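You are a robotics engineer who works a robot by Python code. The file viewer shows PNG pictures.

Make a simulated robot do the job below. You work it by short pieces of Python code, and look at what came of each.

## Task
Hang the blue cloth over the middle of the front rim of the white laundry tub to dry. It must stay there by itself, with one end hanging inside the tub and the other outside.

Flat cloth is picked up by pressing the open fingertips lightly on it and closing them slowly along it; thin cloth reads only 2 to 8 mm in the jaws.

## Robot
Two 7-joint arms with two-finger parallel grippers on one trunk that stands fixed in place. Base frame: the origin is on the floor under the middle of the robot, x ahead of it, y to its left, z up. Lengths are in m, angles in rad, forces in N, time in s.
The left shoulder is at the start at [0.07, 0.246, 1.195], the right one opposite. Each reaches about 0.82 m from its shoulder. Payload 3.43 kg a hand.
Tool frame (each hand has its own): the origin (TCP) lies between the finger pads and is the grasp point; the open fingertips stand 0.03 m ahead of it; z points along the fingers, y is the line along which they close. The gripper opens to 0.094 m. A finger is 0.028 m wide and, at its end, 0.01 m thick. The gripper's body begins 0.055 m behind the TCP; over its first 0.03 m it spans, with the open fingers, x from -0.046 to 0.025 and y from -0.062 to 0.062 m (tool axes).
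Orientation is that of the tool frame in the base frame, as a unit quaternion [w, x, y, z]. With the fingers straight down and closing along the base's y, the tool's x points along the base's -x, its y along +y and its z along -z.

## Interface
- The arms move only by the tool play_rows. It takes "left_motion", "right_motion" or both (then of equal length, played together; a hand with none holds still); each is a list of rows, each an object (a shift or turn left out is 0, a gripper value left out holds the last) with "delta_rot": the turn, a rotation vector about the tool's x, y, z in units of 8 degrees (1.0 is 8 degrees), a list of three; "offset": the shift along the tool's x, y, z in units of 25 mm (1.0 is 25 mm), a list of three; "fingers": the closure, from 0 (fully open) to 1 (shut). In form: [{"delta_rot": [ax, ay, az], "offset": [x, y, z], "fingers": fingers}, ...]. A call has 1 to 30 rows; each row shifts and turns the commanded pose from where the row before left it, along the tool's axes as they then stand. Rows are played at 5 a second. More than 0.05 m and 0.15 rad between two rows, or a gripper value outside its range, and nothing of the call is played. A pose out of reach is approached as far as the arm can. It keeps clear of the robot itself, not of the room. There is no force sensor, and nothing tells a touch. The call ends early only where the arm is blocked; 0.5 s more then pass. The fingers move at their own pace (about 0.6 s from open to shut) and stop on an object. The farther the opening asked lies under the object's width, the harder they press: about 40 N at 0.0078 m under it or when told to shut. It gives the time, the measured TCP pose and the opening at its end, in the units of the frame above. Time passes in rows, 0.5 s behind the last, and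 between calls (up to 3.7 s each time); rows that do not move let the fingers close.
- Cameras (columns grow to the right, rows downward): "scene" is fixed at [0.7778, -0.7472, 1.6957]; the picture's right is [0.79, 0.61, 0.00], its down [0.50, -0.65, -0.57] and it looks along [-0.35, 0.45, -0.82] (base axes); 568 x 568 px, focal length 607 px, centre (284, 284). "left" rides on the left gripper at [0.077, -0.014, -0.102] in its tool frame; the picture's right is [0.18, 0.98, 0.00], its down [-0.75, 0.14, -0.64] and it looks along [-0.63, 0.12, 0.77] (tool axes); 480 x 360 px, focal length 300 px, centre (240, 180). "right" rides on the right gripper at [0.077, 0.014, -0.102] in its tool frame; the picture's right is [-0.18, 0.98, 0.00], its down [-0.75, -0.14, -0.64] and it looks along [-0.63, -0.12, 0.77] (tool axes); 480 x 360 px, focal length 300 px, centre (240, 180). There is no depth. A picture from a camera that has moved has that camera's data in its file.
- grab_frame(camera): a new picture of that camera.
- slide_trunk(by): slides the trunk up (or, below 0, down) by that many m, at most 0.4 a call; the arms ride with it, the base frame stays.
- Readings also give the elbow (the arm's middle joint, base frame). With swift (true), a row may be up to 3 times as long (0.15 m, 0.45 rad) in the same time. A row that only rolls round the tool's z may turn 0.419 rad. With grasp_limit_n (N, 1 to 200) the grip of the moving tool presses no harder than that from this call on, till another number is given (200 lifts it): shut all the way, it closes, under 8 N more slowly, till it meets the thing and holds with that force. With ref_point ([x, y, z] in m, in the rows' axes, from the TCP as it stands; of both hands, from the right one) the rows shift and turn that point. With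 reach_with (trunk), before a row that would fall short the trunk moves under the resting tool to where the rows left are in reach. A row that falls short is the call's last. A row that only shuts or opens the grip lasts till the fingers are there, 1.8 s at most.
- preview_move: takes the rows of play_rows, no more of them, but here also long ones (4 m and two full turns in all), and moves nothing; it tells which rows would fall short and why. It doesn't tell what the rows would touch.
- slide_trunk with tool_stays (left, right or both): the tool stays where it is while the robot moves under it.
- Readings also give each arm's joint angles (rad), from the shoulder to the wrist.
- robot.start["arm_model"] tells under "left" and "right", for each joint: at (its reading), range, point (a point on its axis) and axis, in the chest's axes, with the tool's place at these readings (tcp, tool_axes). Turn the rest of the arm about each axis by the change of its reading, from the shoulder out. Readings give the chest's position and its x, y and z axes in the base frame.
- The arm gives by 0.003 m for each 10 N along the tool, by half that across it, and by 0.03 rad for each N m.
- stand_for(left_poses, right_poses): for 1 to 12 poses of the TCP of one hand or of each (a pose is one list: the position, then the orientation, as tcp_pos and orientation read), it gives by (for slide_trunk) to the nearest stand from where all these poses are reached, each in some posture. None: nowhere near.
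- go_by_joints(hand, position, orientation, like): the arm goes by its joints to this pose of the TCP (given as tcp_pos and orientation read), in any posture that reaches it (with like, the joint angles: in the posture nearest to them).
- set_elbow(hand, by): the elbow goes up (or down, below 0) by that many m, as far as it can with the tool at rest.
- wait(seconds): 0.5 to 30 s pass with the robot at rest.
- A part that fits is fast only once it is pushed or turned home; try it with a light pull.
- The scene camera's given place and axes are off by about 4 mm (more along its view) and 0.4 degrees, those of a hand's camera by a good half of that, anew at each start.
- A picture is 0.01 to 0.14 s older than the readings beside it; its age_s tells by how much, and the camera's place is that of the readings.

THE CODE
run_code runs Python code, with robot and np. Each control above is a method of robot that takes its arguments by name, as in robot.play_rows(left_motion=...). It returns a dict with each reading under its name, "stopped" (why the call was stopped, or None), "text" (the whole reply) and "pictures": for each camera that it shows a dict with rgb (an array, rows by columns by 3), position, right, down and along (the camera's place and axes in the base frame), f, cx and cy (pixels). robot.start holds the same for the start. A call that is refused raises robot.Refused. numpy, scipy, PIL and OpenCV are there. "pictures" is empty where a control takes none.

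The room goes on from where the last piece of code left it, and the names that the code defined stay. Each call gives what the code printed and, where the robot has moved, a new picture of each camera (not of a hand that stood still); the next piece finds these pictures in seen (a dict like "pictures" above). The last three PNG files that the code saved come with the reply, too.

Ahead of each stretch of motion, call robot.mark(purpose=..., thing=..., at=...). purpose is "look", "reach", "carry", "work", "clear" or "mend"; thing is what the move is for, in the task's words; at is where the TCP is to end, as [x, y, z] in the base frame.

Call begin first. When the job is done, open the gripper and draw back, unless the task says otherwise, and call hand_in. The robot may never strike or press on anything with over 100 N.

Request:
begin()

```text
The code runs in /workdir/runs/start0.
t: 0.0
left_tcp_pos: [0.4202, -0.0646, 1.1341]
left_orientation: [0.0, -0.001, 1.0, 0.0]
left_grip_width: 0.0938
left_joint angles: [2.21, 0.112, 1.279, 1.567, 1.705, 1.684, -2.346]
left_elbow: [0.3072, 0.2475, 1.3615]
right_tcp_pos: [0.3883, -0.4408, 1.1826]
right_orientation: [-0.001, -0.001, 1.0, 0.0]
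right_grip_width: 0.0941
right_joint angles: [2.794, 1.515, 0.834, 1.902, 0.654, 2.691, 2.414]
right_elbow: [0.1023, -0.5356, 1.2226]
trunk travel left (down, up): [-0.775, 0.065]
chest position: [0.0003, -0.0008, 1.195]
chest axes: [[1.0, 0.0004, -0.0001], [-0.0004, 1.0, 0.0002], [0.0001, -0.0002, 1.0]]
at 0 s; pictures: scene, right, left
```

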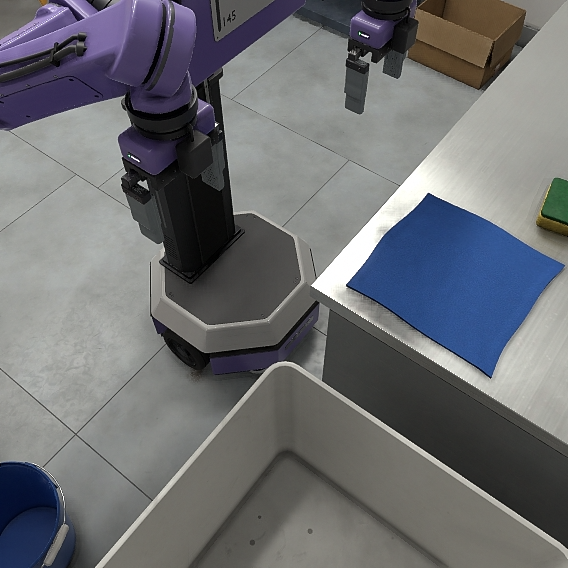

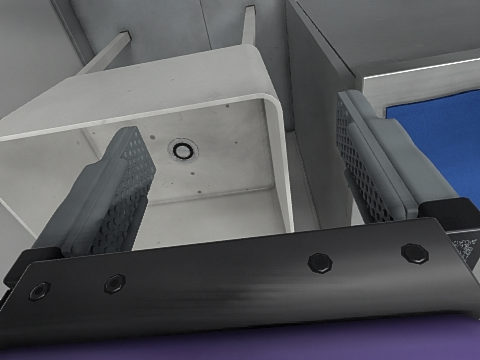

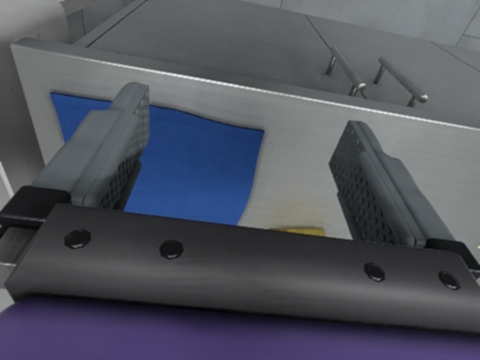

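```python
from PIL import Image
import cv2, json
S=robot.start
print(S.keys())
for k,p in S['pictures'].items():
    print(k,{a:(np.round(b,4).tolist() if a!='rgb' else b.shape) for a,b in p.items()})
    im=Image.fromarray(p['rgb']); im.resize((im.width*2 if k=='scene' else im.width*3,im.height*2 if k=='scene' else im.height*3),Image.LANCZOS).save(f's_{k}.png')
print(S['arm_model'])
print(S['text'])
```

```text
dict_keys(['stopped', 'text', 't', 'left_tcp_pos', 'left_orientation', 'left_grip_width', 'left_joint angles', 'left_elbow', 'right_tcp_pos', 'right_orientation', 'right_grip_width', 'right_joint angles', 'right_elbow', 'trunk travel left (down, up)', 'chest position', 'chest axes', 'pictures', 'arm_model'])
scene {'position': [0.7778, -0.7472, 1.6957], 'right': [0.7905, 0.6125, 0.0], 'down': [0.5038, -0.6502, -0.5687], 'along': [-0.3483, 0.4495, -0.8225], 'f': 606.6, 'cx': 284.0, 'cy': 284.0, 'age_s': 0.056, 'rgb': (568, 568, 3)}
right {'position': [0.3125, -0.4246, 1.2839], 'right': [0.1851, 0.9827, -0.0002], 'down': [0.7536, -0.1418, 0.6419], 'along': [0.6307, -0.1189, -0.7668], 'f': 300.1, 'cx': 240.0, 'cy': 180.0, 'age_s': 0.04, 'rgb': (360, 480, 3)}
left {'position': [0.3429, -0.0791, 1.2357], 'right': [-0.1855, 0.9827, -0.0012], 'down': [0.7529, 0.1429, 0.6424], 'along': [0.6315, 0.1182, -0.7663], 'f': 300.1, 'cx': 240.0, 'cy': 180.0, 'age_s': 0.023, 'rgb': (360, 480, 3)}
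{'left': {'at': [2.20976, 0.11153, 1.27968, 1.568, 1.70519, 1.68354, -2.34555], 'range': [[-1.15192, 2.96706], [-0.40143, 2.56563], [-2.56563, 2.56563], [0.03491, 2.51327], [-2.86234, 2.86234], [-2.86234, 2.86234], [-3.00197, 3.00197]], 'point': [[0.0699, 0.1773, 0.0], [0.0699, 0.2465, 0.0], [0.1391, 0.2562, 0.0515], [0.3084, 0.2505, 0.1667], [0.3598, 0.1521, 0.1666], [0.4187, -0.0644, 0.1291], [0.4187, -0.0644, 0.0741]], 'axis': [[0.0, -1.0, 0.0002], [-0.5964, 0.0002, 0.8027], [-0.7977, -0.1113, -0.5927], [0.5457, 0.2851, -0.788], [-0.259, 0.9517, 0.165], [0.6177, 0.6069, 0.5001], [-0.0006, 0.0007, 1.0]], 'slides': [False, False, False, False, False, False, False], 'tcp': [0.4188, -0.0645, -0.0609], 'tool_axes': [[-1.0, -0.0014, -0.0006], [-0.0014, 1.0, -0.0007], [0.0006, -0.0007, -1.0]]}, 'right': {'at': [2.7948, 1.51547, 0.83479, 1.90189, 0.6538, 2.6913, 2.41292], 'range': [[-1.15192, 2.96706], [-0.40143, 2.56563], [-2.56563, 2.56563], [0.03491, 2.51327], [-2.86234, 2.86234], [-2.86234, 2.86234], [-3.00197, 3.00197]], 'point': [[0.0699, -0.1768, 0.0001], [0.0699, -0.246, 0.0001], [0.0715, -0.3327, 0.0047], [0.1015, -0.5339, 0.0291], [0.1992, -0.5226, 0.0806], [0.3877, -0.4399, 0.1774], [0.3878, -0.4399, 0.1224]], 'axis': [[0.0, -1.0, 0.0002], [0.9405, -0.0001, -0.3398], [0.0188, -0.9985, 0.0522], [-0.4692, 0.0373, 0.8823], [0.8288, 0.3635, 0.4254], [0.5765, 0.6464, -0.4998], [0.0005, 0.0002, -1.0]], 'slides': [False, False, False, False, False, False, False], 'tcp': [0.3878, -0.4399, -0.0126], 'tool_axes': [[-1.0, -0.0005, -0.0005], [-0.0005, 1.0, 0.0002], [0.0005, 0.0002, -1.0]]}}
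t: 0.0
left_tcp_pos: [0.4202, -0.0646, 1.1341]
left_orientation: [0.0, -0.001, 1.0, 0.0]
left_grip_width: 0.0938
left_joint angles: [2.21, 0.112, 1.279, 1.567, 1.705, 1.684, -2.346]
left_elbow: [0.3072, 0.2475, 1.3615]
right_tcp_pos: [0.3883, -0.4408, 1.1826]
right_orientation: [-0.001, -0.001, 1.0, 0.0]
right_grip_width: 0.0941
right_joint angles: [2.794, 1.515, 0.834, 1.902, 0.654, 2.691, 2.414]
right_elbow: [0.1023, -0.5356, 1.2226]
trunk travel left (down, up): [-0.775, 0.065]
chest position: [0.0003, -0.0008, 1.195]
chest axes: [[1.0, 0.0004, -0.0001], [-0.0004, 1.0, 0.0002], [0.0001, -0.0002, 1.0]]
at 0 s; pictures: s_scene.png, s_right.png, s_left.png
```

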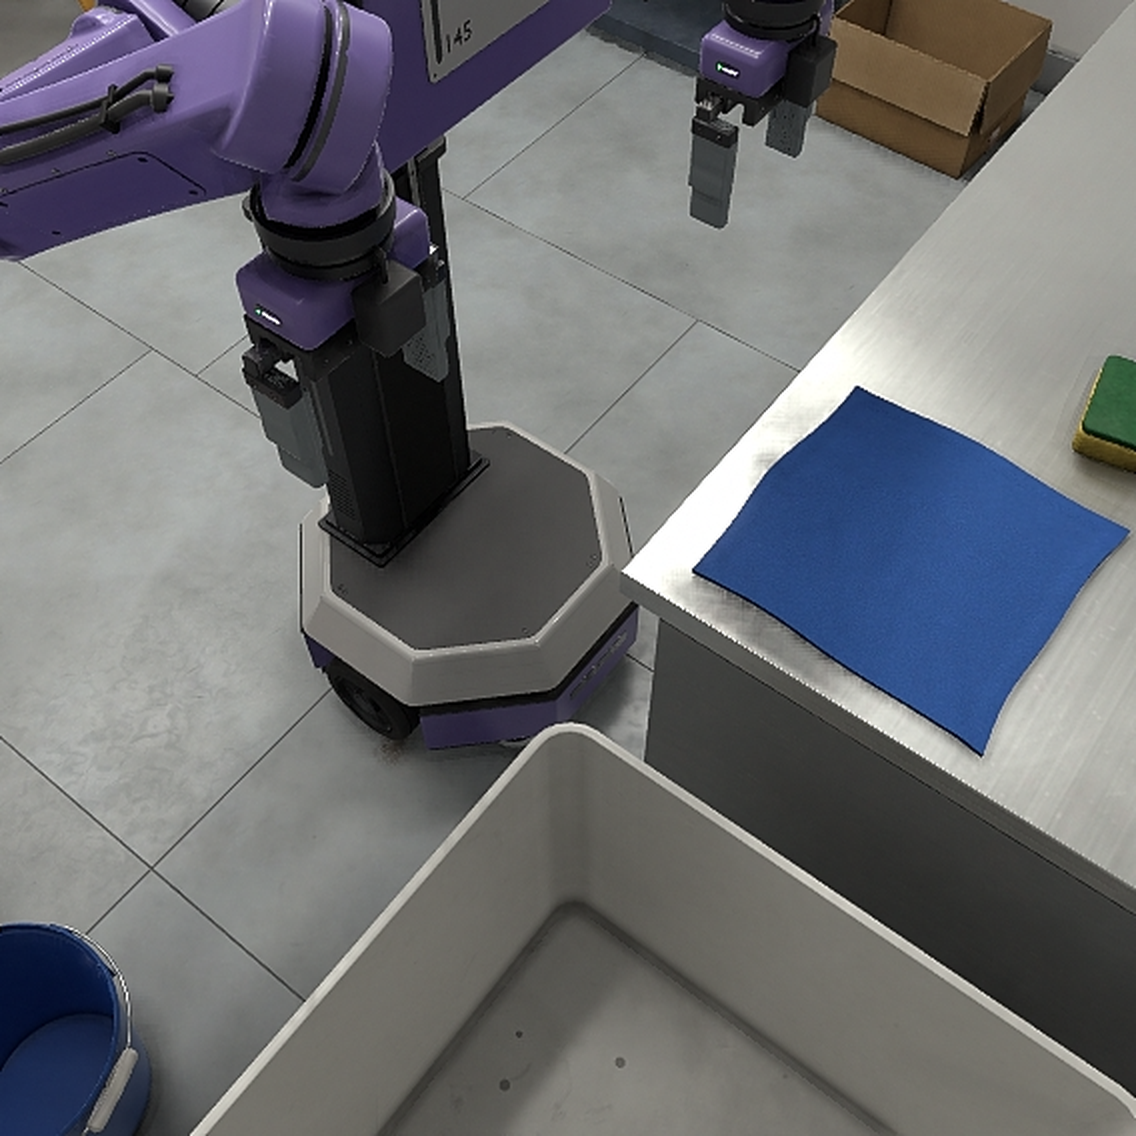

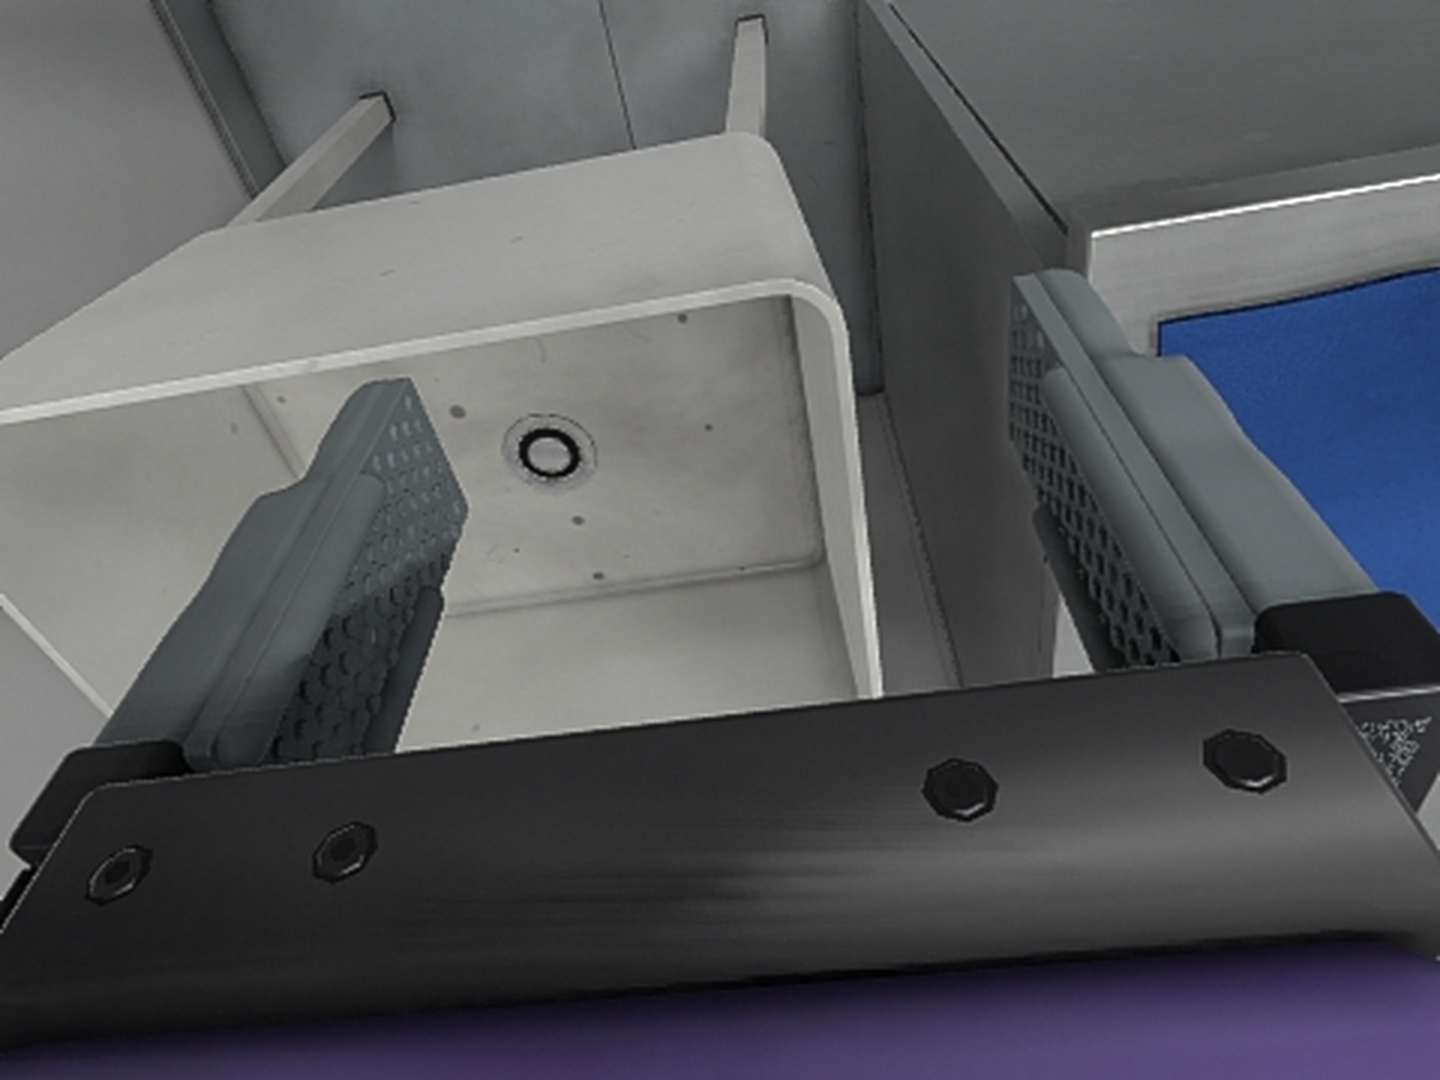

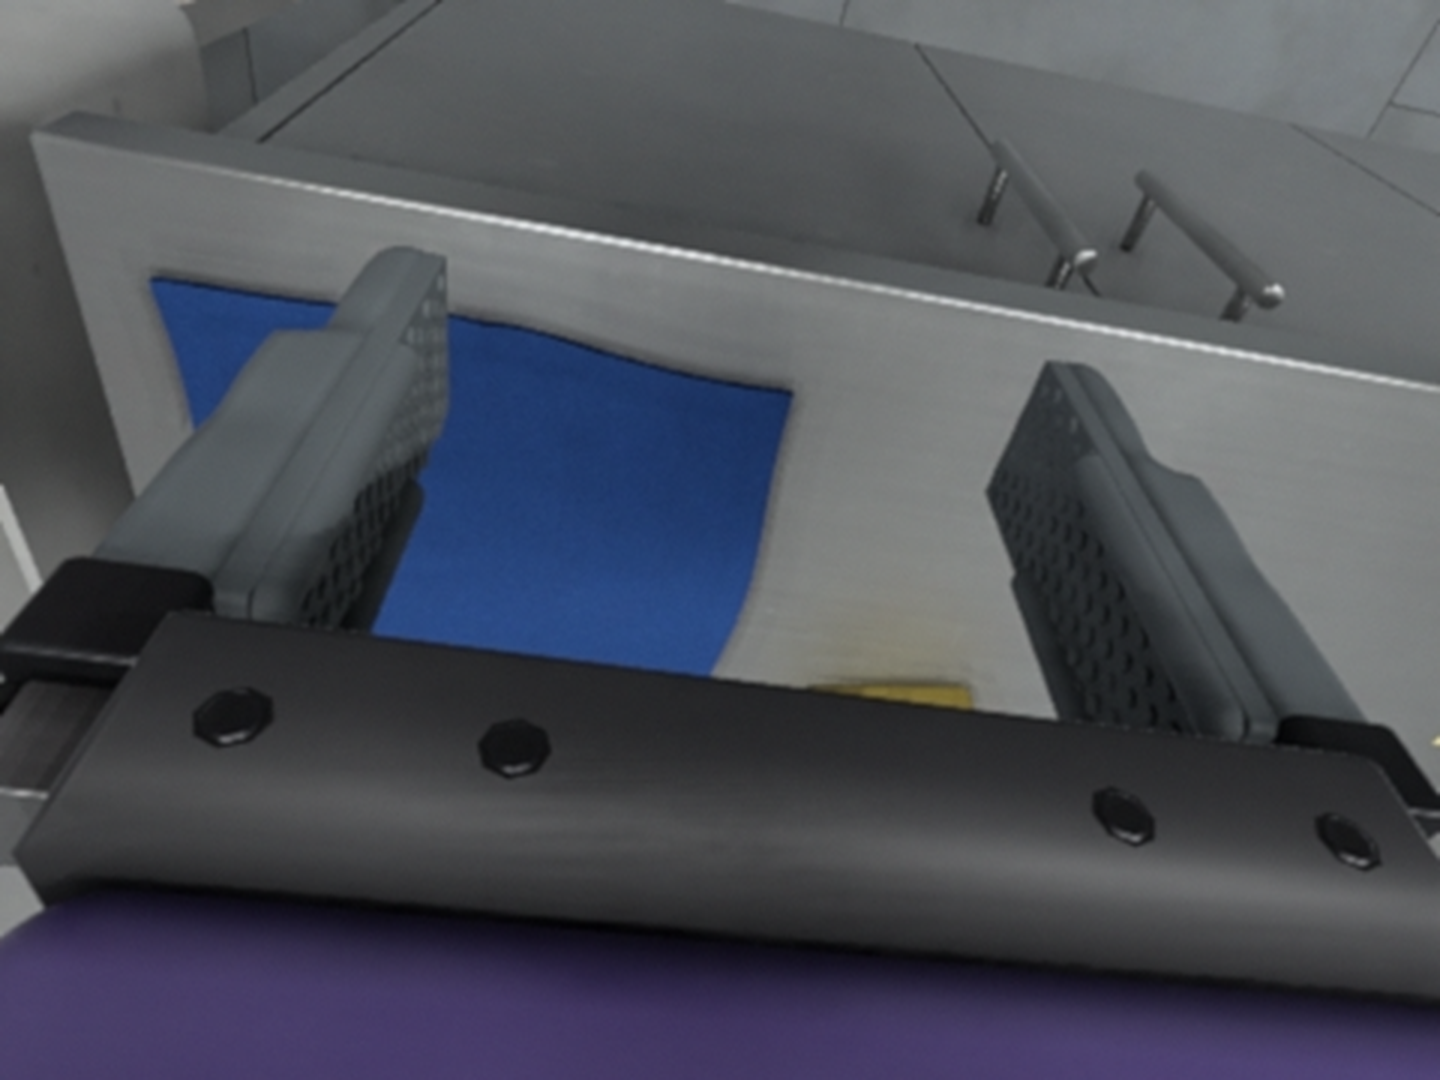

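```python
P0=S['pictures']
def ray(p,u,v):
    d=np.array(p['along'])+np.array(p['right'])*(u-p['cx'])/p['f']+np.array(p['down'])*(v-p['cy'])/p['f']
    return np.array(p['position']),d/np.linalg.norm(d)
def tri(rs):
    A=np.zeros((3,3));b=np.zeros(3)
    for o,d in rs:
        M=np.eye(3)-np.outer(d,d);A+=M;b+=M@o
    x=np.linalg.solve(A,b)
    return x,[round(float(np.linalg.norm(np.cross(x-o,d))),4) for o,d in rs]
def onz(p,u,v,z):
    o,d=ray(p,u,v);return o+d*(z-o[2])/d[2]
def proj(p,x):
    r=np.array(x)-np.array(p['position']);a=r@np.array(p['along'])
    return np.array([p['cx']+p['f']*(r@np.array(p['right']))/a,p['cy']+p['f']*(r@np.array(p['down']))/a])
np.set_printoptions(precision=4,suppress=True)
sc=lambda u,v:ray(P0['scene'],u/2,v/2)
le=lambda u,v:ray(P0['left'],u/3,v/3)
ri=lambda u,v:ray(P0['right'],u/3,v/3)
print('A',tri([sc(693,571),le(152,279),ri(1158,322)]))
print('B',tri([sc(859,386),le(793,391)]))
print('cc',tri([sc(622,572),le(33,135),ri(1090,235)]))
print('tubcorner',tri([sc(568,729),ri(820,297)]))
print('dots',tri([sc(620,1062),ri(682,317)]),tri([sc(505,1085),ri(458,411)]))
for z in (0.89,0.9,0.91):
  print(z,[onz(P0['scene'],u/2,v/2,z) for u,v in [(693,571),(859,386),(1129,531),(983,755),(622,572)]])
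```

```text
A (array([ 0.5259, -0.2645,  0.9133]), [0.0021, 0.003, 0.0034])
B (array([ 0.5276, -0.0124,  0.912 ]), [0.0027, 0.0027])
cc (array([ 0.481 , -0.2962,  0.9092]), [0.0016, 0.0034, 0.0036])
tubcorner (array([ 0.5153, -0.4105,  0.8598]), [0.0014, 0.0014])
dots (array([ 0.6581, -0.5211,  0.5538]), [0.0028, 0.0028]) (array([ 0.6109, -0.641 ,  0.7628]), [0.0219, 0.0219])
0.89 [array([ 0.5181, -0.2475,  0.89  ]), array([0.5218, 0.0113, 0.89  ]), array([0.7797, 0.0059, 0.89  ]), array([ 0.7776, -0.2525,  0.89  ]), array([ 0.4734, -0.2833,  0.89  ])]
0.9 [array([ 0.5213, -0.2537,  0.9   ]), array([0.5249, 0.0018, 0.9   ]), array([ 0.7797, -0.0035,  0.9   ]), array([ 0.7776, -0.2587,  0.9   ]), array([ 0.4772, -0.2891,  0.9   ])]
0.91 [array([ 0.5245, -0.2599,  0.91  ]), array([ 0.5281, -0.0076,  0.91  ]), array([ 0.7796, -0.0128,  0.91  ]), array([ 0.7776, -0.2648,  0.91  ]), array([ 0.481 , -0.2948,  0.91  ])]
at 0 s; pictures: none, as the robot has not moved
```

```python
def crop(p,box,s,name,gain=1):
    im=Image.fromarray(np.clip(p['rgb'].astype(float)*gain,0,255).astype(np.uint8)).crop(box); im.resize((im.width*s,im.height*s),Image.BICUBIC).save(name)
crop(P0['scene'],(70,340,330,568),5,'a.png')
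crop(P0['right'],(0,60,320,260),4,'b.png')
crop(P0['scene'],(440,440,568,568),6,'c.png')
for z in (0.85,0.86,0.87):
    print(z)
    print(' scene front',[onz(P0['scene'],u/2,v/2,z) for u,v in [(530,745),(400,897),(310,1001),(197,1134)]])
    print(' right front',[onz(P0['right'],u/3,v/3,z) for u,v in [(770,287),(500,333),(250,375),(0,416)]])
    print(' scene left',[onz(P0['scene'],u/2,v/2,z) for u,v in [(620,748),(900,937),(1110,1085)]])
    print(' right left',[onz(P0['right'],u/3,v/3,z) for u,v in [(842,350),(860,520),(877,690)]])
    print(' right right',[onz(P0['right'],u/3,v/3,z) for u,v in [(0,598),(108,712)]])
```

```text
0.85
 scene front [array([ 0.498 , -0.4339,  0.85  ]), array([ 0.4997, -0.5841,  0.85  ]), array([ 0.5002, -0.6753,  0.85  ]), array([ 0.5018, -0.7792,  0.85  ])]
 right front [array([ 0.5091, -0.4358,  0.85  ]), array([ 0.5081, -0.5795,  0.85  ]), array([ 0.5068, -0.7219,  0.85  ]), array([ 0.5048, -0.8738,  0.85  ])]
 scene left [array([ 0.5543, -0.3935,  0.85  ]), array([ 0.7959, -0.3909,  0.85  ]), array([ 0.9522, -0.3929,  0.85  ])]
 right left [array([ 0.5514, -0.4033,  0.85  ]), array([ 0.6695, -0.404 ,  0.85  ]), array([ 0.831 , -0.4056,  0.85  ])]
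 right right [array([ 0.6303, -0.9714,  0.85  ]), array([ 0.7496, -0.973 ,  0.85  ])]
0.86
 scene front [array([ 0.5013, -0.4376,  0.86  ]), array([ 0.503, -0.586,  0.86 ]), array([ 0.5035, -0.6762,  0.86  ]), array([ 0.5051, -0.7788,  0.86  ])]
 right front [array([ 0.5046, -0.4356,  0.86  ]), array([ 0.5036, -0.5759,  0.86  ]), array([ 0.5023, -0.715 ,  0.86  ]), array([ 0.5003, -0.8635,  0.86  ])]
 scene left [array([ 0.5569, -0.3977,  0.86  ]), array([ 0.7956, -0.3952,  0.86  ]), array([ 0.9501, -0.3971,  0.86  ])]
 right left [array([ 0.5459, -0.4038,  0.86  ]), array([ 0.6613, -0.4045,  0.86  ]), array([ 0.819 , -0.4061,  0.86  ])]
 right right [array([ 0.623 , -0.9588,  0.86  ]), array([ 0.7396, -0.9604,  0.86  ])]
0.87
 scene front [array([ 0.5046, -0.4413,  0.87  ]), array([ 0.5063, -0.588 ,  0.87  ]), array([ 0.5068, -0.677 ,  0.87  ]), array([ 0.5083, -0.7784,  0.87  ])]
 right front [array([ 0.5001, -0.4353,  0.87  ]), array([ 0.4991, -0.5724,  0.87  ]), array([ 0.4978, -0.7082,  0.87  ]), array([ 0.4959, -0.8531,  0.87  ])]
 scene left [array([ 0.5596, -0.4019,  0.87  ]), array([ 0.7954, -0.3994,  0.87  ]), array([ 0.948 , -0.4013,  0.87  ])]
 right left [array([ 0.5404, -0.4043,  0.87  ]), array([ 0.6531, -0.405 ,  0.87  ]), array([ 0.8071, -0.4065,  0.87  ])]
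 right right [array([ 0.6157, -0.9462,  0.87  ]), array([ 0.7295, -0.9477,  0.87  ])]
at 0 s; pictures: a.png, b.png, c.png
```

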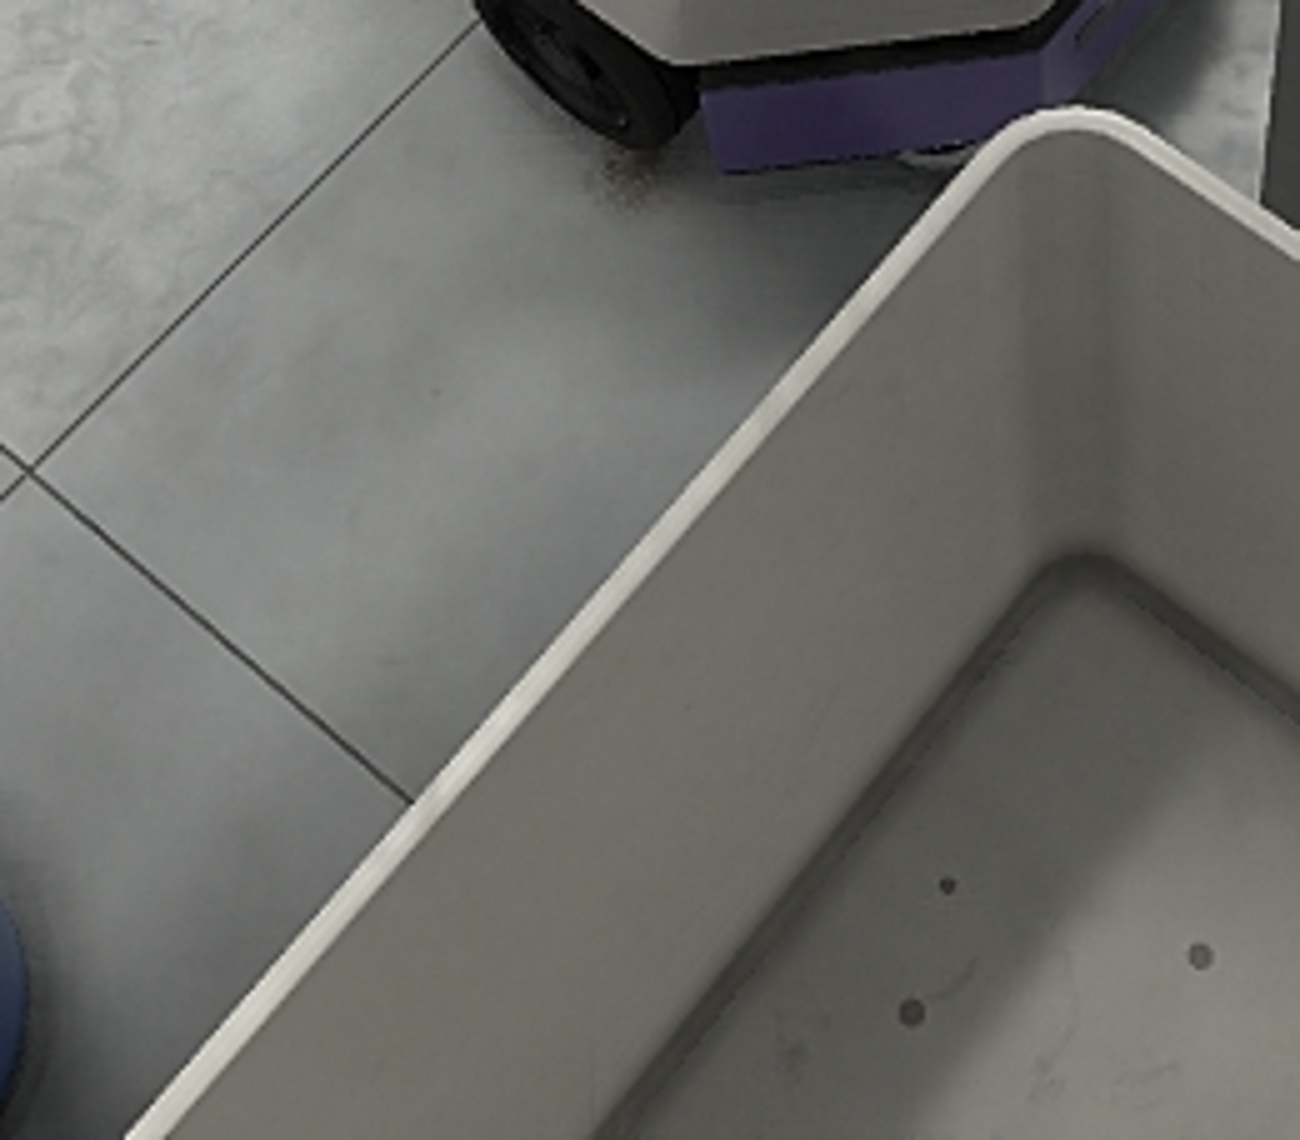

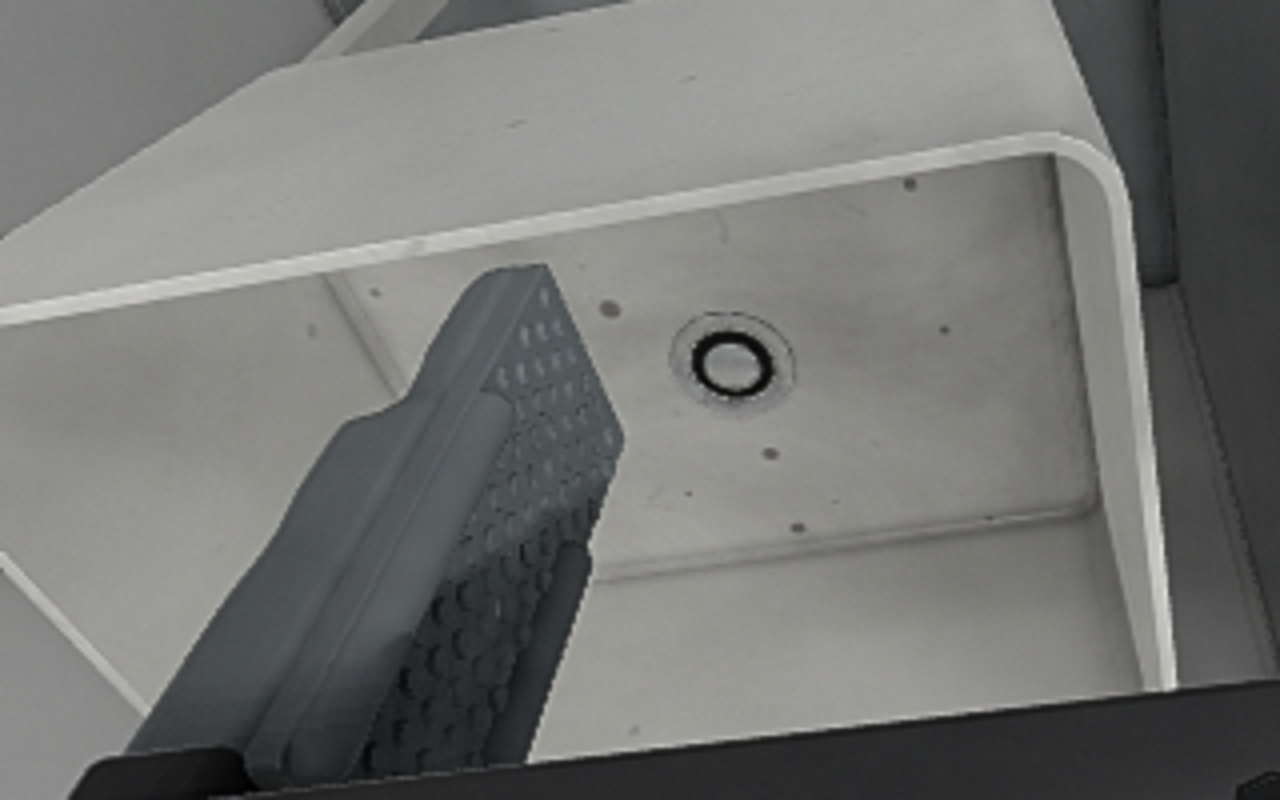

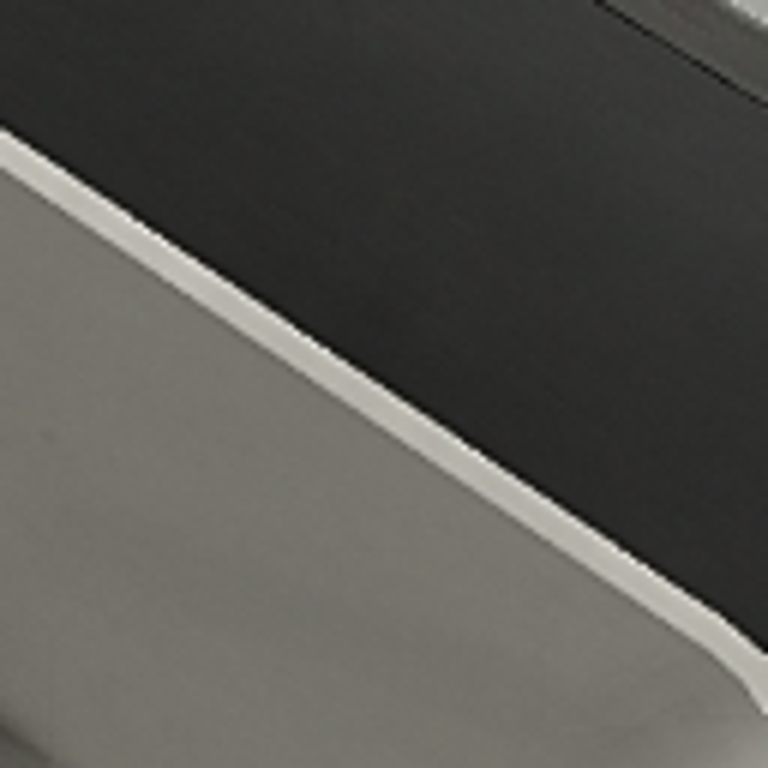

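```python
from scipy.spatial.transform import Rotation as Ro, Slerp
from scipy.interpolate import CubicSpline, PchipInterpolator
def q2R(q): return Ro.from_quat([q[1],q[2],q[3],q[0]])
def R2q(R):
    q=R.as_quat();return [float(q[3]),float(q[0]),float(q[1]),float(q[2])]
Rdown=Ro.from_matrix(np.array([[-1,0,0],[0,1,0],[0,0,-1.]]))
def ori(yaw,tilt=0):  # yaw about z (deg), then fingers tilted forward (+x) by tilt
    return Ro.from_euler('y',-tilt,degrees=True)*Ro.from_euler('z',yaw,degrees=True)*Rdown
def mkrows(p,R,poses):
    rows=[];p=np.array(p,float)
    for pp,RR,f in poses:
        r={'offset':(R.inv().apply(np.array(pp)-p)/0.025).tolist(),'delta_rot':((R.inv()*RR).as_rotvec()/np.radians(8)).tolist()}
        if f is not None:r['fingers']=float(f)
        rows.append(r);p=np.array(pp,float);R=RR
    return rows
cp=np.array(S['right_tcp_pos']);cR=q2R(S['right_orientation'])
def prev(poses):
    try:
        r=robot.preview_move(right_motion=mkrows(cp,cR,poses));print(r['text'])
    except robot.Refused as e: print('refused',e)
print('near edge')
prev([((0.52,-0.24,1.05),ori(70),None),((0.562,-0.137,0.99),ori(90),None),((0.562,-0.137,0.94),ori(90),None),((0.60,-0.18,1.08),ori(90,10),None),((0.60,-0.35,1.16),ori(90,25),None),((0.58,-0.68,1.12),ori(90,40),None),((0.57,-0.68,0.98),ori(90,40),None),((0.48,-0.68,0.96),ori(90,35),None),((0.42,-0.68,0.86),ori(90,30),None)])
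print('right edge, cw')
prev([((0.652,-0.225,0.99),ori(0),None),((0.652,-0.225,0.94),ori(0),None),((0.63,-0.28,1.12),ori(0,10),None),((0.60,-0.45,1.16),ori(-45,25),None),((0.58,-0.68,1.12),ori(-90,40),None),((0.57,-0.68,0.98),ori(-90,40),None),((0.48,-0.68,0.96),ori(-90,35),None),((0.42,-0.68,0.86),ori(-90,30),None)])
```

```text
near edge
every row is in reach
right edge, cw
right hand would fall short: row 4, 5, 6, 7, 8 (row 4: joint 3, 7 at its end (1 is at the shoulder); short by 0.065 m and 0.314 rad; another posture of the arm reaches the last pose; with reach_with the robot looks for a place from which the rows are in reach)
at 0 s; pictures: scene
```

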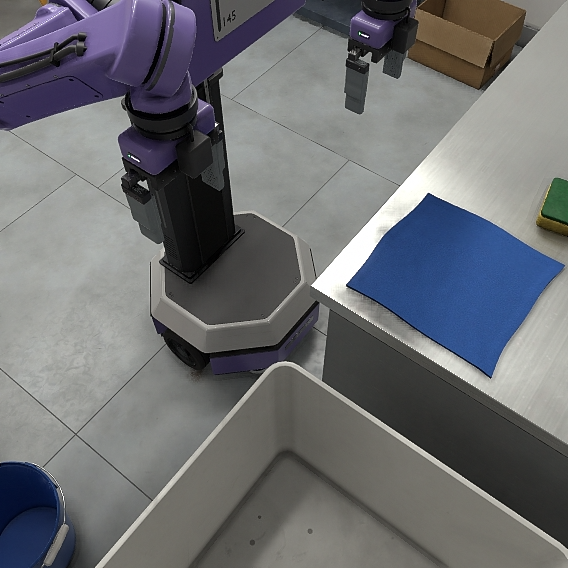

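```python
def bluemask(rgb):
    a=rgb.astype(float);return ((a[...,2]-a[...,0])/(a.sum(2)+15)>0.2)&(a[...,2]>35)&(a[...,1]>a[...,0]*1.15)
def outline(p,z,roi=None):
    m=bluemask(p['rgb']).astype(np.uint8)
    if roi: mm=np.zeros_like(m);mm[roi[1]:roi[3],roi[0]:roi[2]]=1;m*=mm
    cs,_=cv2.findContours(m,cv2.RETR_EXTERNAL,cv2.CHAIN_APPROX_NONE)
    return [np.array([onz(p,u+.5,v+.5,z) for u,v in c[:,0]]) for c in cs if len(c)>40]
def topview(p,z,x0,x1,y0,y1,res=0.0005):
    xs=np.arange(x1,x0,-res);ys=np.arange(y1,y0,-res)
    X,Y=np.meshgrid(xs,ys,indexing='ij');Pp=np.stack([X,Y,np.full_like(X,z)],-1)-np.array(p['position'])
    a=Pp@np.array(p['along']);u=p['cx']+p['f']*(Pp@np.array(p['right']))/a-.5;v=p['cy']+p['f']*(Pp@np.array(p['down']))/a-.5
    im=cv2.remap(p['rgb'],u.astype(np.float32),v.astype(np.float32),cv2.INTER_CUBIC)
    for x in np.arange(np.ceil(x0/.05)*.05,x1,.05):
        r=int((x1-x)/res);im[r:r+1,::4]=(255,255,0);cv2.putText(im,'%.2f'%x,(2,r-2),0,.4,(255,0,0),1)
    for y in np.arange(np.ceil(y0/.05)*.05,y1,.05):
        c=int((y1-y)/res);im[::4,c:c+1]=(255,255,0);cv2.putText(im,'%.2f'%y,(c+2,12),0,.4,(255,0,0),1)
    return im
ims=[topview(P0[k],0.912,0.45,0.82,-0.32,0.05,0.0007) for k in ('scene','left','right')]
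Image.fromarray(np.hstack(ims)).save('a.png')
o=outline(P0['scene'],0.912,(300,150,568,400))[0]
print(o.mean(0),o.min(0),o.max(0))
for y in np.arange(-0.25,-0.01,0.02):
    s=o[np.abs(o[:,1]-y)<0.003];print(round(y,2),s[:,0].min().round(4),s[:,0].max().round(4))
```

```text
[ 0.6565 -0.1443  0.912 ] [ 0.518  -0.2658  0.912 ] [ 0.7795 -0.0054  0.912 ]
-0.25 0.5247 0.7745
-0.23 0.5246 0.7717
-0.21 0.5247 0.7698
-0.19 0.5234 0.77
-0.17 0.5211 0.7714
-0.15 0.5186 0.7717
-0.13 0.5185 0.7723
-0.11 0.5208 0.7717
-0.09 0.5233 0.772
-0.07 0.5271 0.7731
-0.05 0.5281 0.7754
-0.03 0.5282 0.7786
at 0 s; pictures: a.png
```

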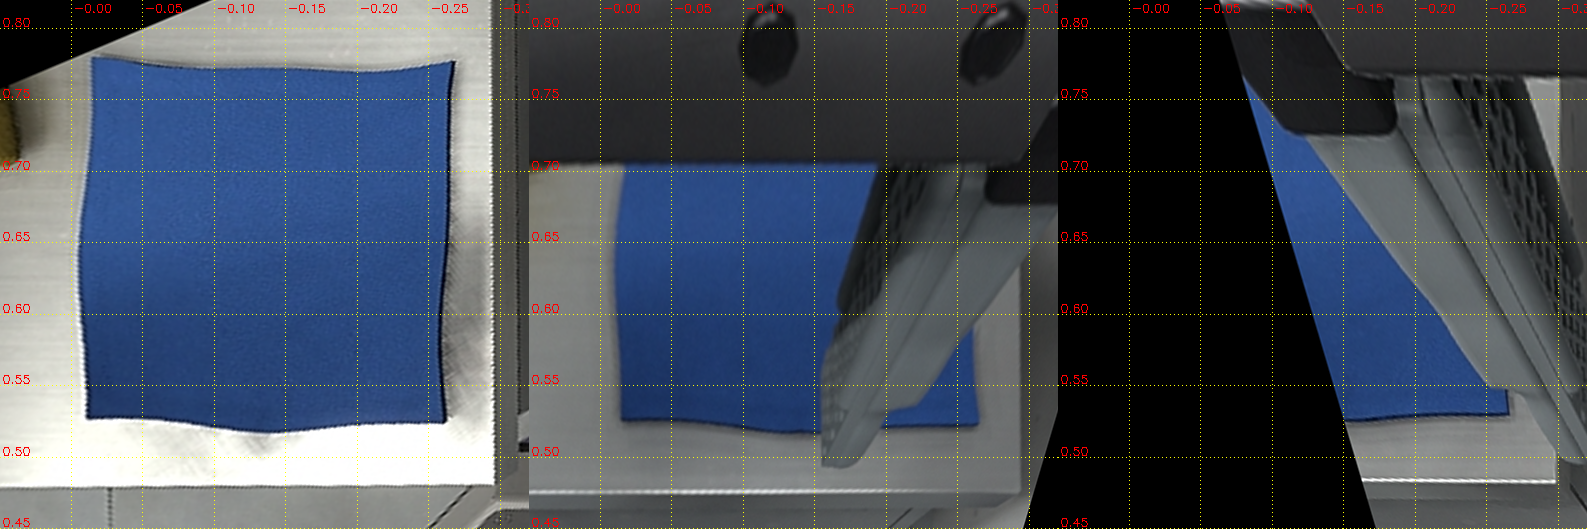

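```python
def ease(n,a=0.25,b=0.25):
    t=(np.arange(n)+.5)/n;v=np.ones(n)
    if a:v=np.minimum(v,t/a)
    if b:v=np.minimum(v,(1-t)/b)
    return np.cumsum(v)/v.sum()
def path(keys,n,a=0.25,b=0.25):
    # keys: (pos,R,fingers), first = current
    P=np.array([k[0] for k in keys],float)
    d=[max(np.linalg.norm(P[i+1]-P[i]),(keys[i][1].inv()*keys[i+1][1]).magnitude()/3) for i in range(len(P)-1)]
    s=np.r_[0,np.cumsum(d)];s/=s[-1]
    f=PchipInterpolator(s,P);sl=Slerp(s,Ro.concatenate([k[1] for k in keys]))
    u=np.clip(ease(n,a,b),0,1)
    return [(f(x),sl(x),np.interp(x,s,[k[2] for k in keys])) for x in u]
def check(poses):
    rows=mkrows(cp,cR,poses)
    print('max step',max(np.linalg.norm(r['offset'])*.025 for r in rows).round(4),max(np.linalg.norm(r['delta_rot'])*np.radians(8) for r in rows).round(4),len(rows))
    print(robot.preview_move(right_motion=rows)['text'])
def play(poses,**kw):
    global cp,cR,last
    r=robot.play_rows(right_motion=mkrows(cp,cR,poses),**kw);last=r
    cp=np.array(poses[-1][0],float);cR=poses[-1][1]
    print(r['text']);print('stopped',r['stopped'],'err',np.array(r['right_tcp_pos'])-cp,(q2R(r['right_orientation'])*cR.inv()).as_rotvec())
    return r
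F0=0.38
ps=path([(cp,cR,0),((0.52,-0.27,1.10),ori(55),0.22),((0.563,-0.137,0.975),ori(90),F0)],16)
check(ps)
robot.mark(purpose='reach',thing='blue cloth',at=[0.563,-0.137,0.94])
r=play(ps)
```

```text
max step 0.0405 0.1307 16
every row is in reach
t: 3.8
left_tcp_pos: [0.4204, -0.0647, 1.134]
left_orientation: [0.0, -0.001, 1.0, 0.0]
left_grip_width: 0.0938
left_joint angles: [2.21, 0.11, 1.279, 1.567, 1.705, 1.684, -2.346]
left_elbow: [0.3072, 0.2475, 1.3615]
right_tcp_pos: [0.564, -0.1366, 0.9738]
right_orientation: [-0.001, -0.706, 0.709, 0.0]
right_grip_width: 0.0592
right_joint angles: [1.831, 0.504, 1.117, 1.454, 1.401, 1.525, 1.986]
right_elbow: [0.3323, -0.3604, 1.2516]
right joints allow a turn about the tool's z of: [1.047, -4.887]
trunk travel left (down, up): [-0.775, 0.065]
chest position: [0.0004, -0.0007, 1.195]
chest axes: [[1.0, 0.0, -0.0002], [0.0, 1.0, 0.0001], [0.0002, -0.0001, 1.0]]
stopped None err [ 0.001   0.0004 -0.0012] [-0.0014  0.0014 -0.0042]
at 4 s; pictures: scene, right
```

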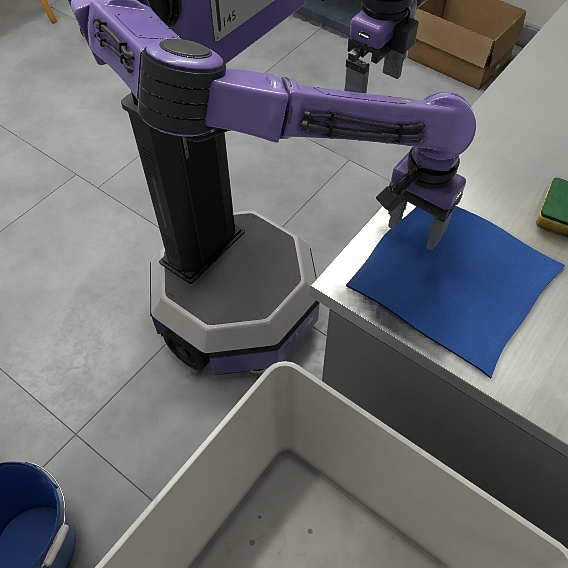

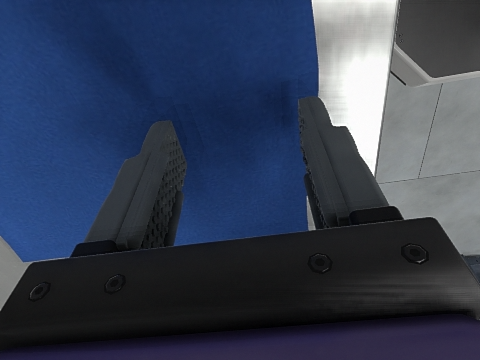

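```python
P1=dict(seen); P1['left']=robot.grab_frame(camera='left')['pictures']['left']
ims=[topview(P1[k],0.912,0.45,0.82,-0.32,0.05,0.0007) for k in ('scene','left','right')]
Image.fromarray(np.hstack(ims)).save('a.png')
crop(P1['right'],(0,0,480,360),3,'b.png',1.3)
crop(P1['left'],(0,0,480,360),3,'c.png',1.3)
for k in ('left','right'):print({a:np.round(b,4) for a,b in P1[k].items() if a!='rgb'})
```

```text
{'position': array([ 0.3431, -0.0792,  1.2355]), 'right': array([-0.1854,  0.9827, -0.001 ]), 'down': array([0.753 , 0.1427, 0.6424]), 'along': array([ 0.6314,  0.1184, -0.7663]), 'f': np.float64(300.1), 'cx': np.float64(240.0), 'cy': np.float64(180.0), 'age_s': np.float64(0.036)}
{'position': array([ 0.5499, -0.213 ,  1.0762]), 'right': array([-0.9826,  0.1859,  0.0009]), 'down': array([0.1429, 0.7525, 0.643 ]), 'along': array([ 0.1189,  0.6319, -0.7659]), 'f': np.float64(300.1), 'cx': np.float64(240.0), 'cy': np.float64(180.0), 'age_s': np.float64(0.053)}
at 4 s; pictures: a.png, b.png, c.png
```

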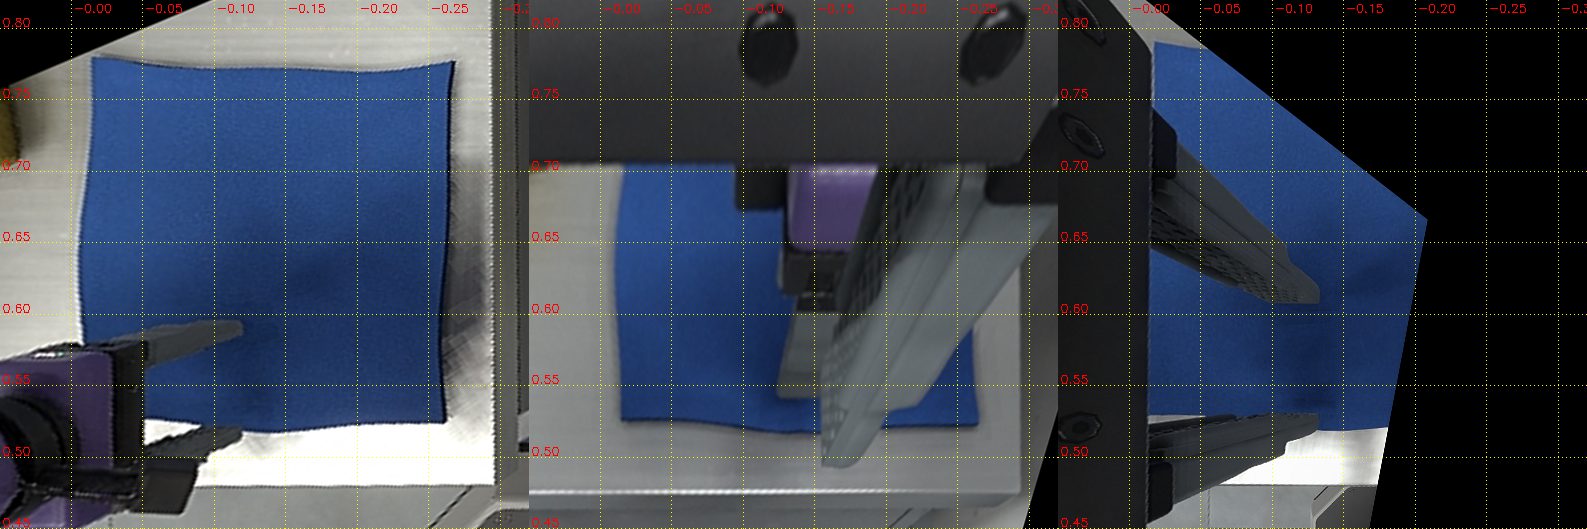

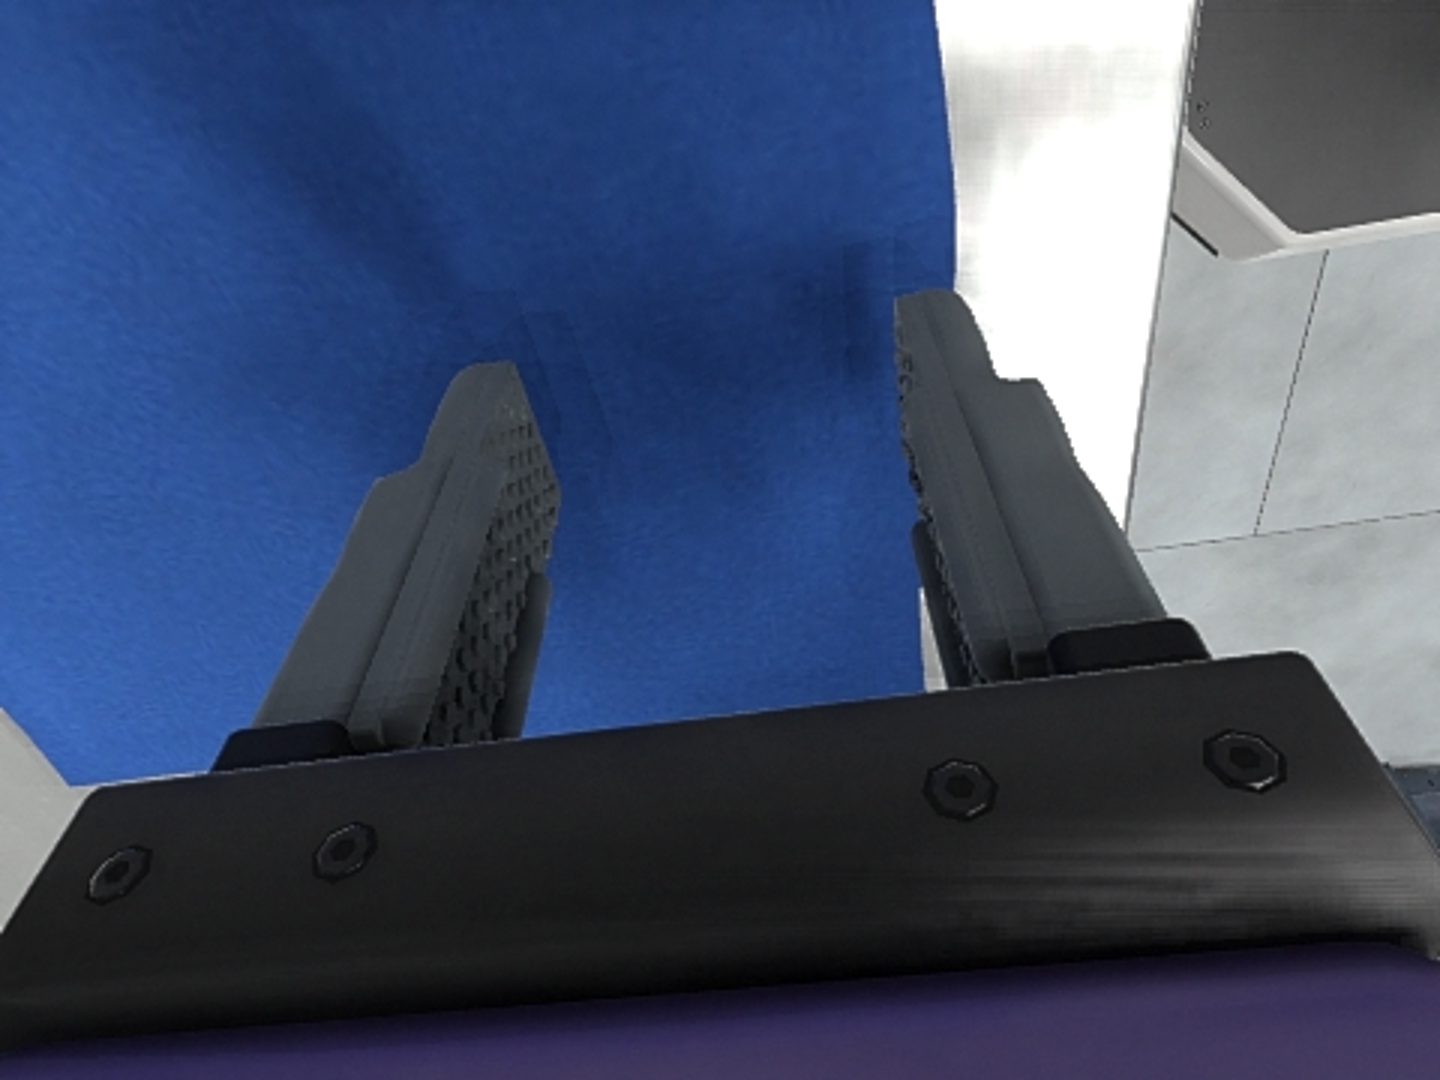

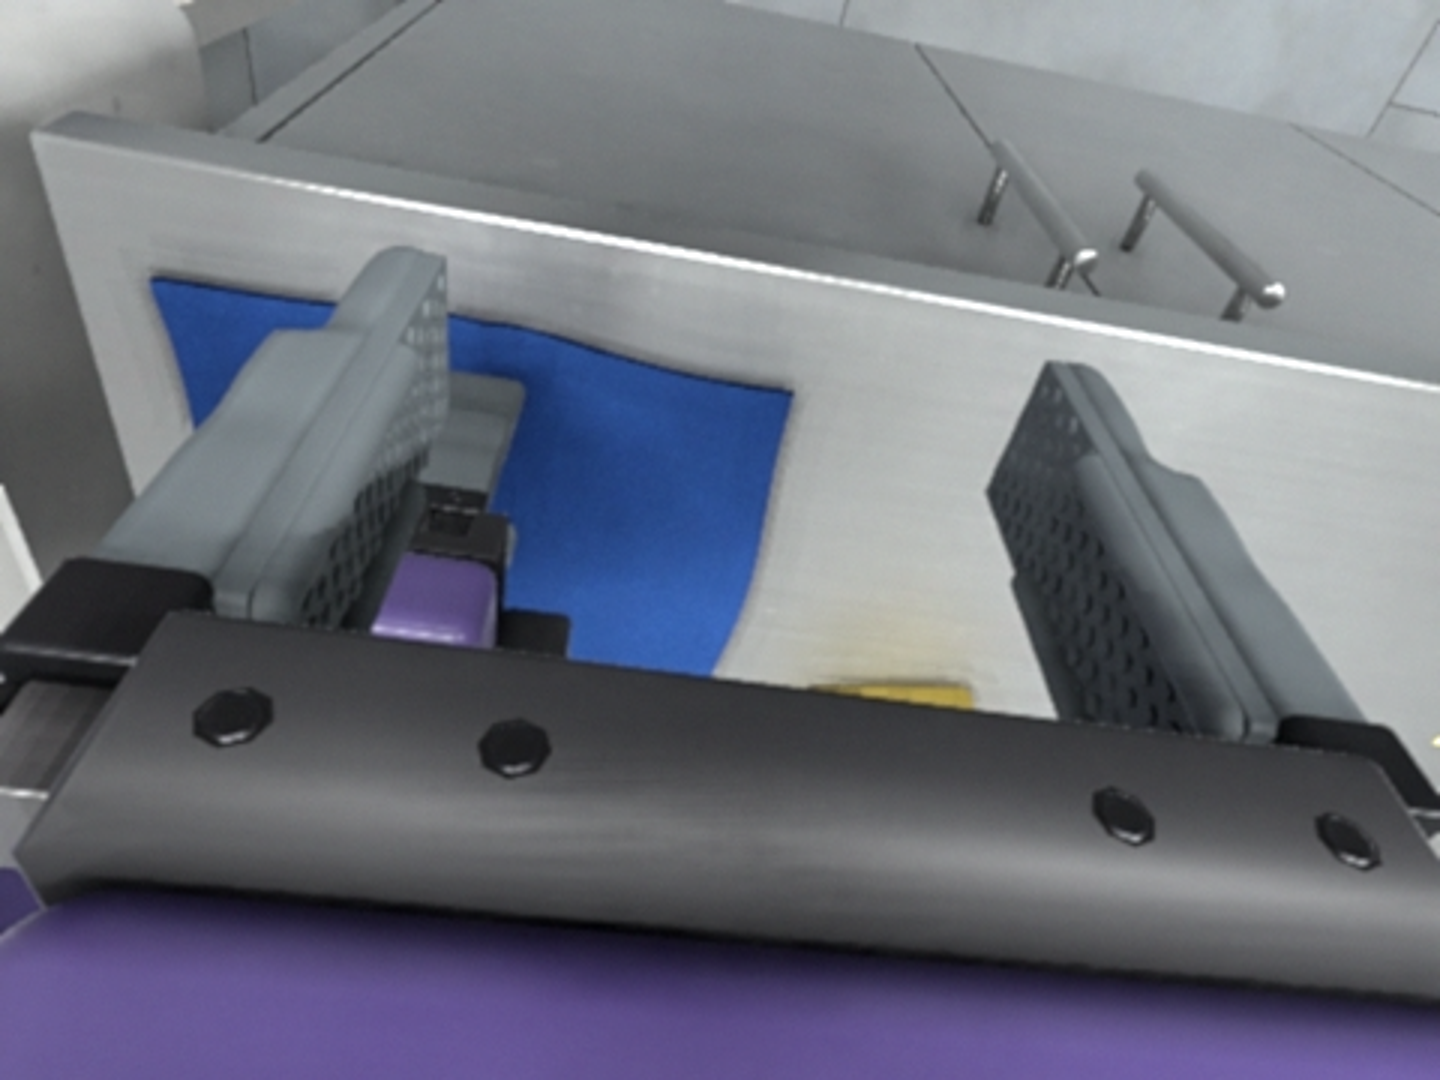

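```python
ps=[((0.563,-0.137,z),ori(90),F0) for z in (0.967,0.957,0.949,0.945,0.9425)]
r=play(ps)
crop(r['pictures']['right'],(100,40,400,260),4,'b.png',1.4)
```

```text
t: 5.1
left_tcp_pos: [0.4198, -0.0646, 1.1343]
left_orientation: [0.0, -0.001, 1.0, 0.0]
left_grip_width: 0.0938
left_joint angles: [2.21, 0.112, 1.279, 1.567, 1.705, 1.684, -2.346]
left_elbow: [0.3072, 0.2475, 1.3615]
right_tcp_pos: [0.5641, -0.1369, 0.9436]
right_orientation: [0.0, -0.706, 0.709, 0.0]
right_grip_width: 0.0592
right_joint angles: [1.773, 0.494, 1.108, 1.438, 1.384, 1.468, 2.012]
right_elbow: [0.3359, -0.3581, 1.2349]
right joints allow a turn about the tool's z of: [1.047, -4.887]
trunk travel left (down, up): [-0.775, 0.065]
chest position: [-0.0002, -0.0006, 1.1951]
chest axes: [[1.0, 0.0, 0.0004], [0.0, 1.0, 0.0], [-0.0004, 0.0, 1.0]]
stopped None err [0.0011 0.0001 0.0011] [ 0.      0.     -0.0042]
Traceback (most recent call last):
  File "code8", line 4, in <module>
    crop(r['pictures']['right'],(100,40,400,260),4,'b.png',1.4)
         ~~~~~~~~~~~~~^^^^^^^^^
KeyError: 'right'
at 5 s; pictures: scene, right
```

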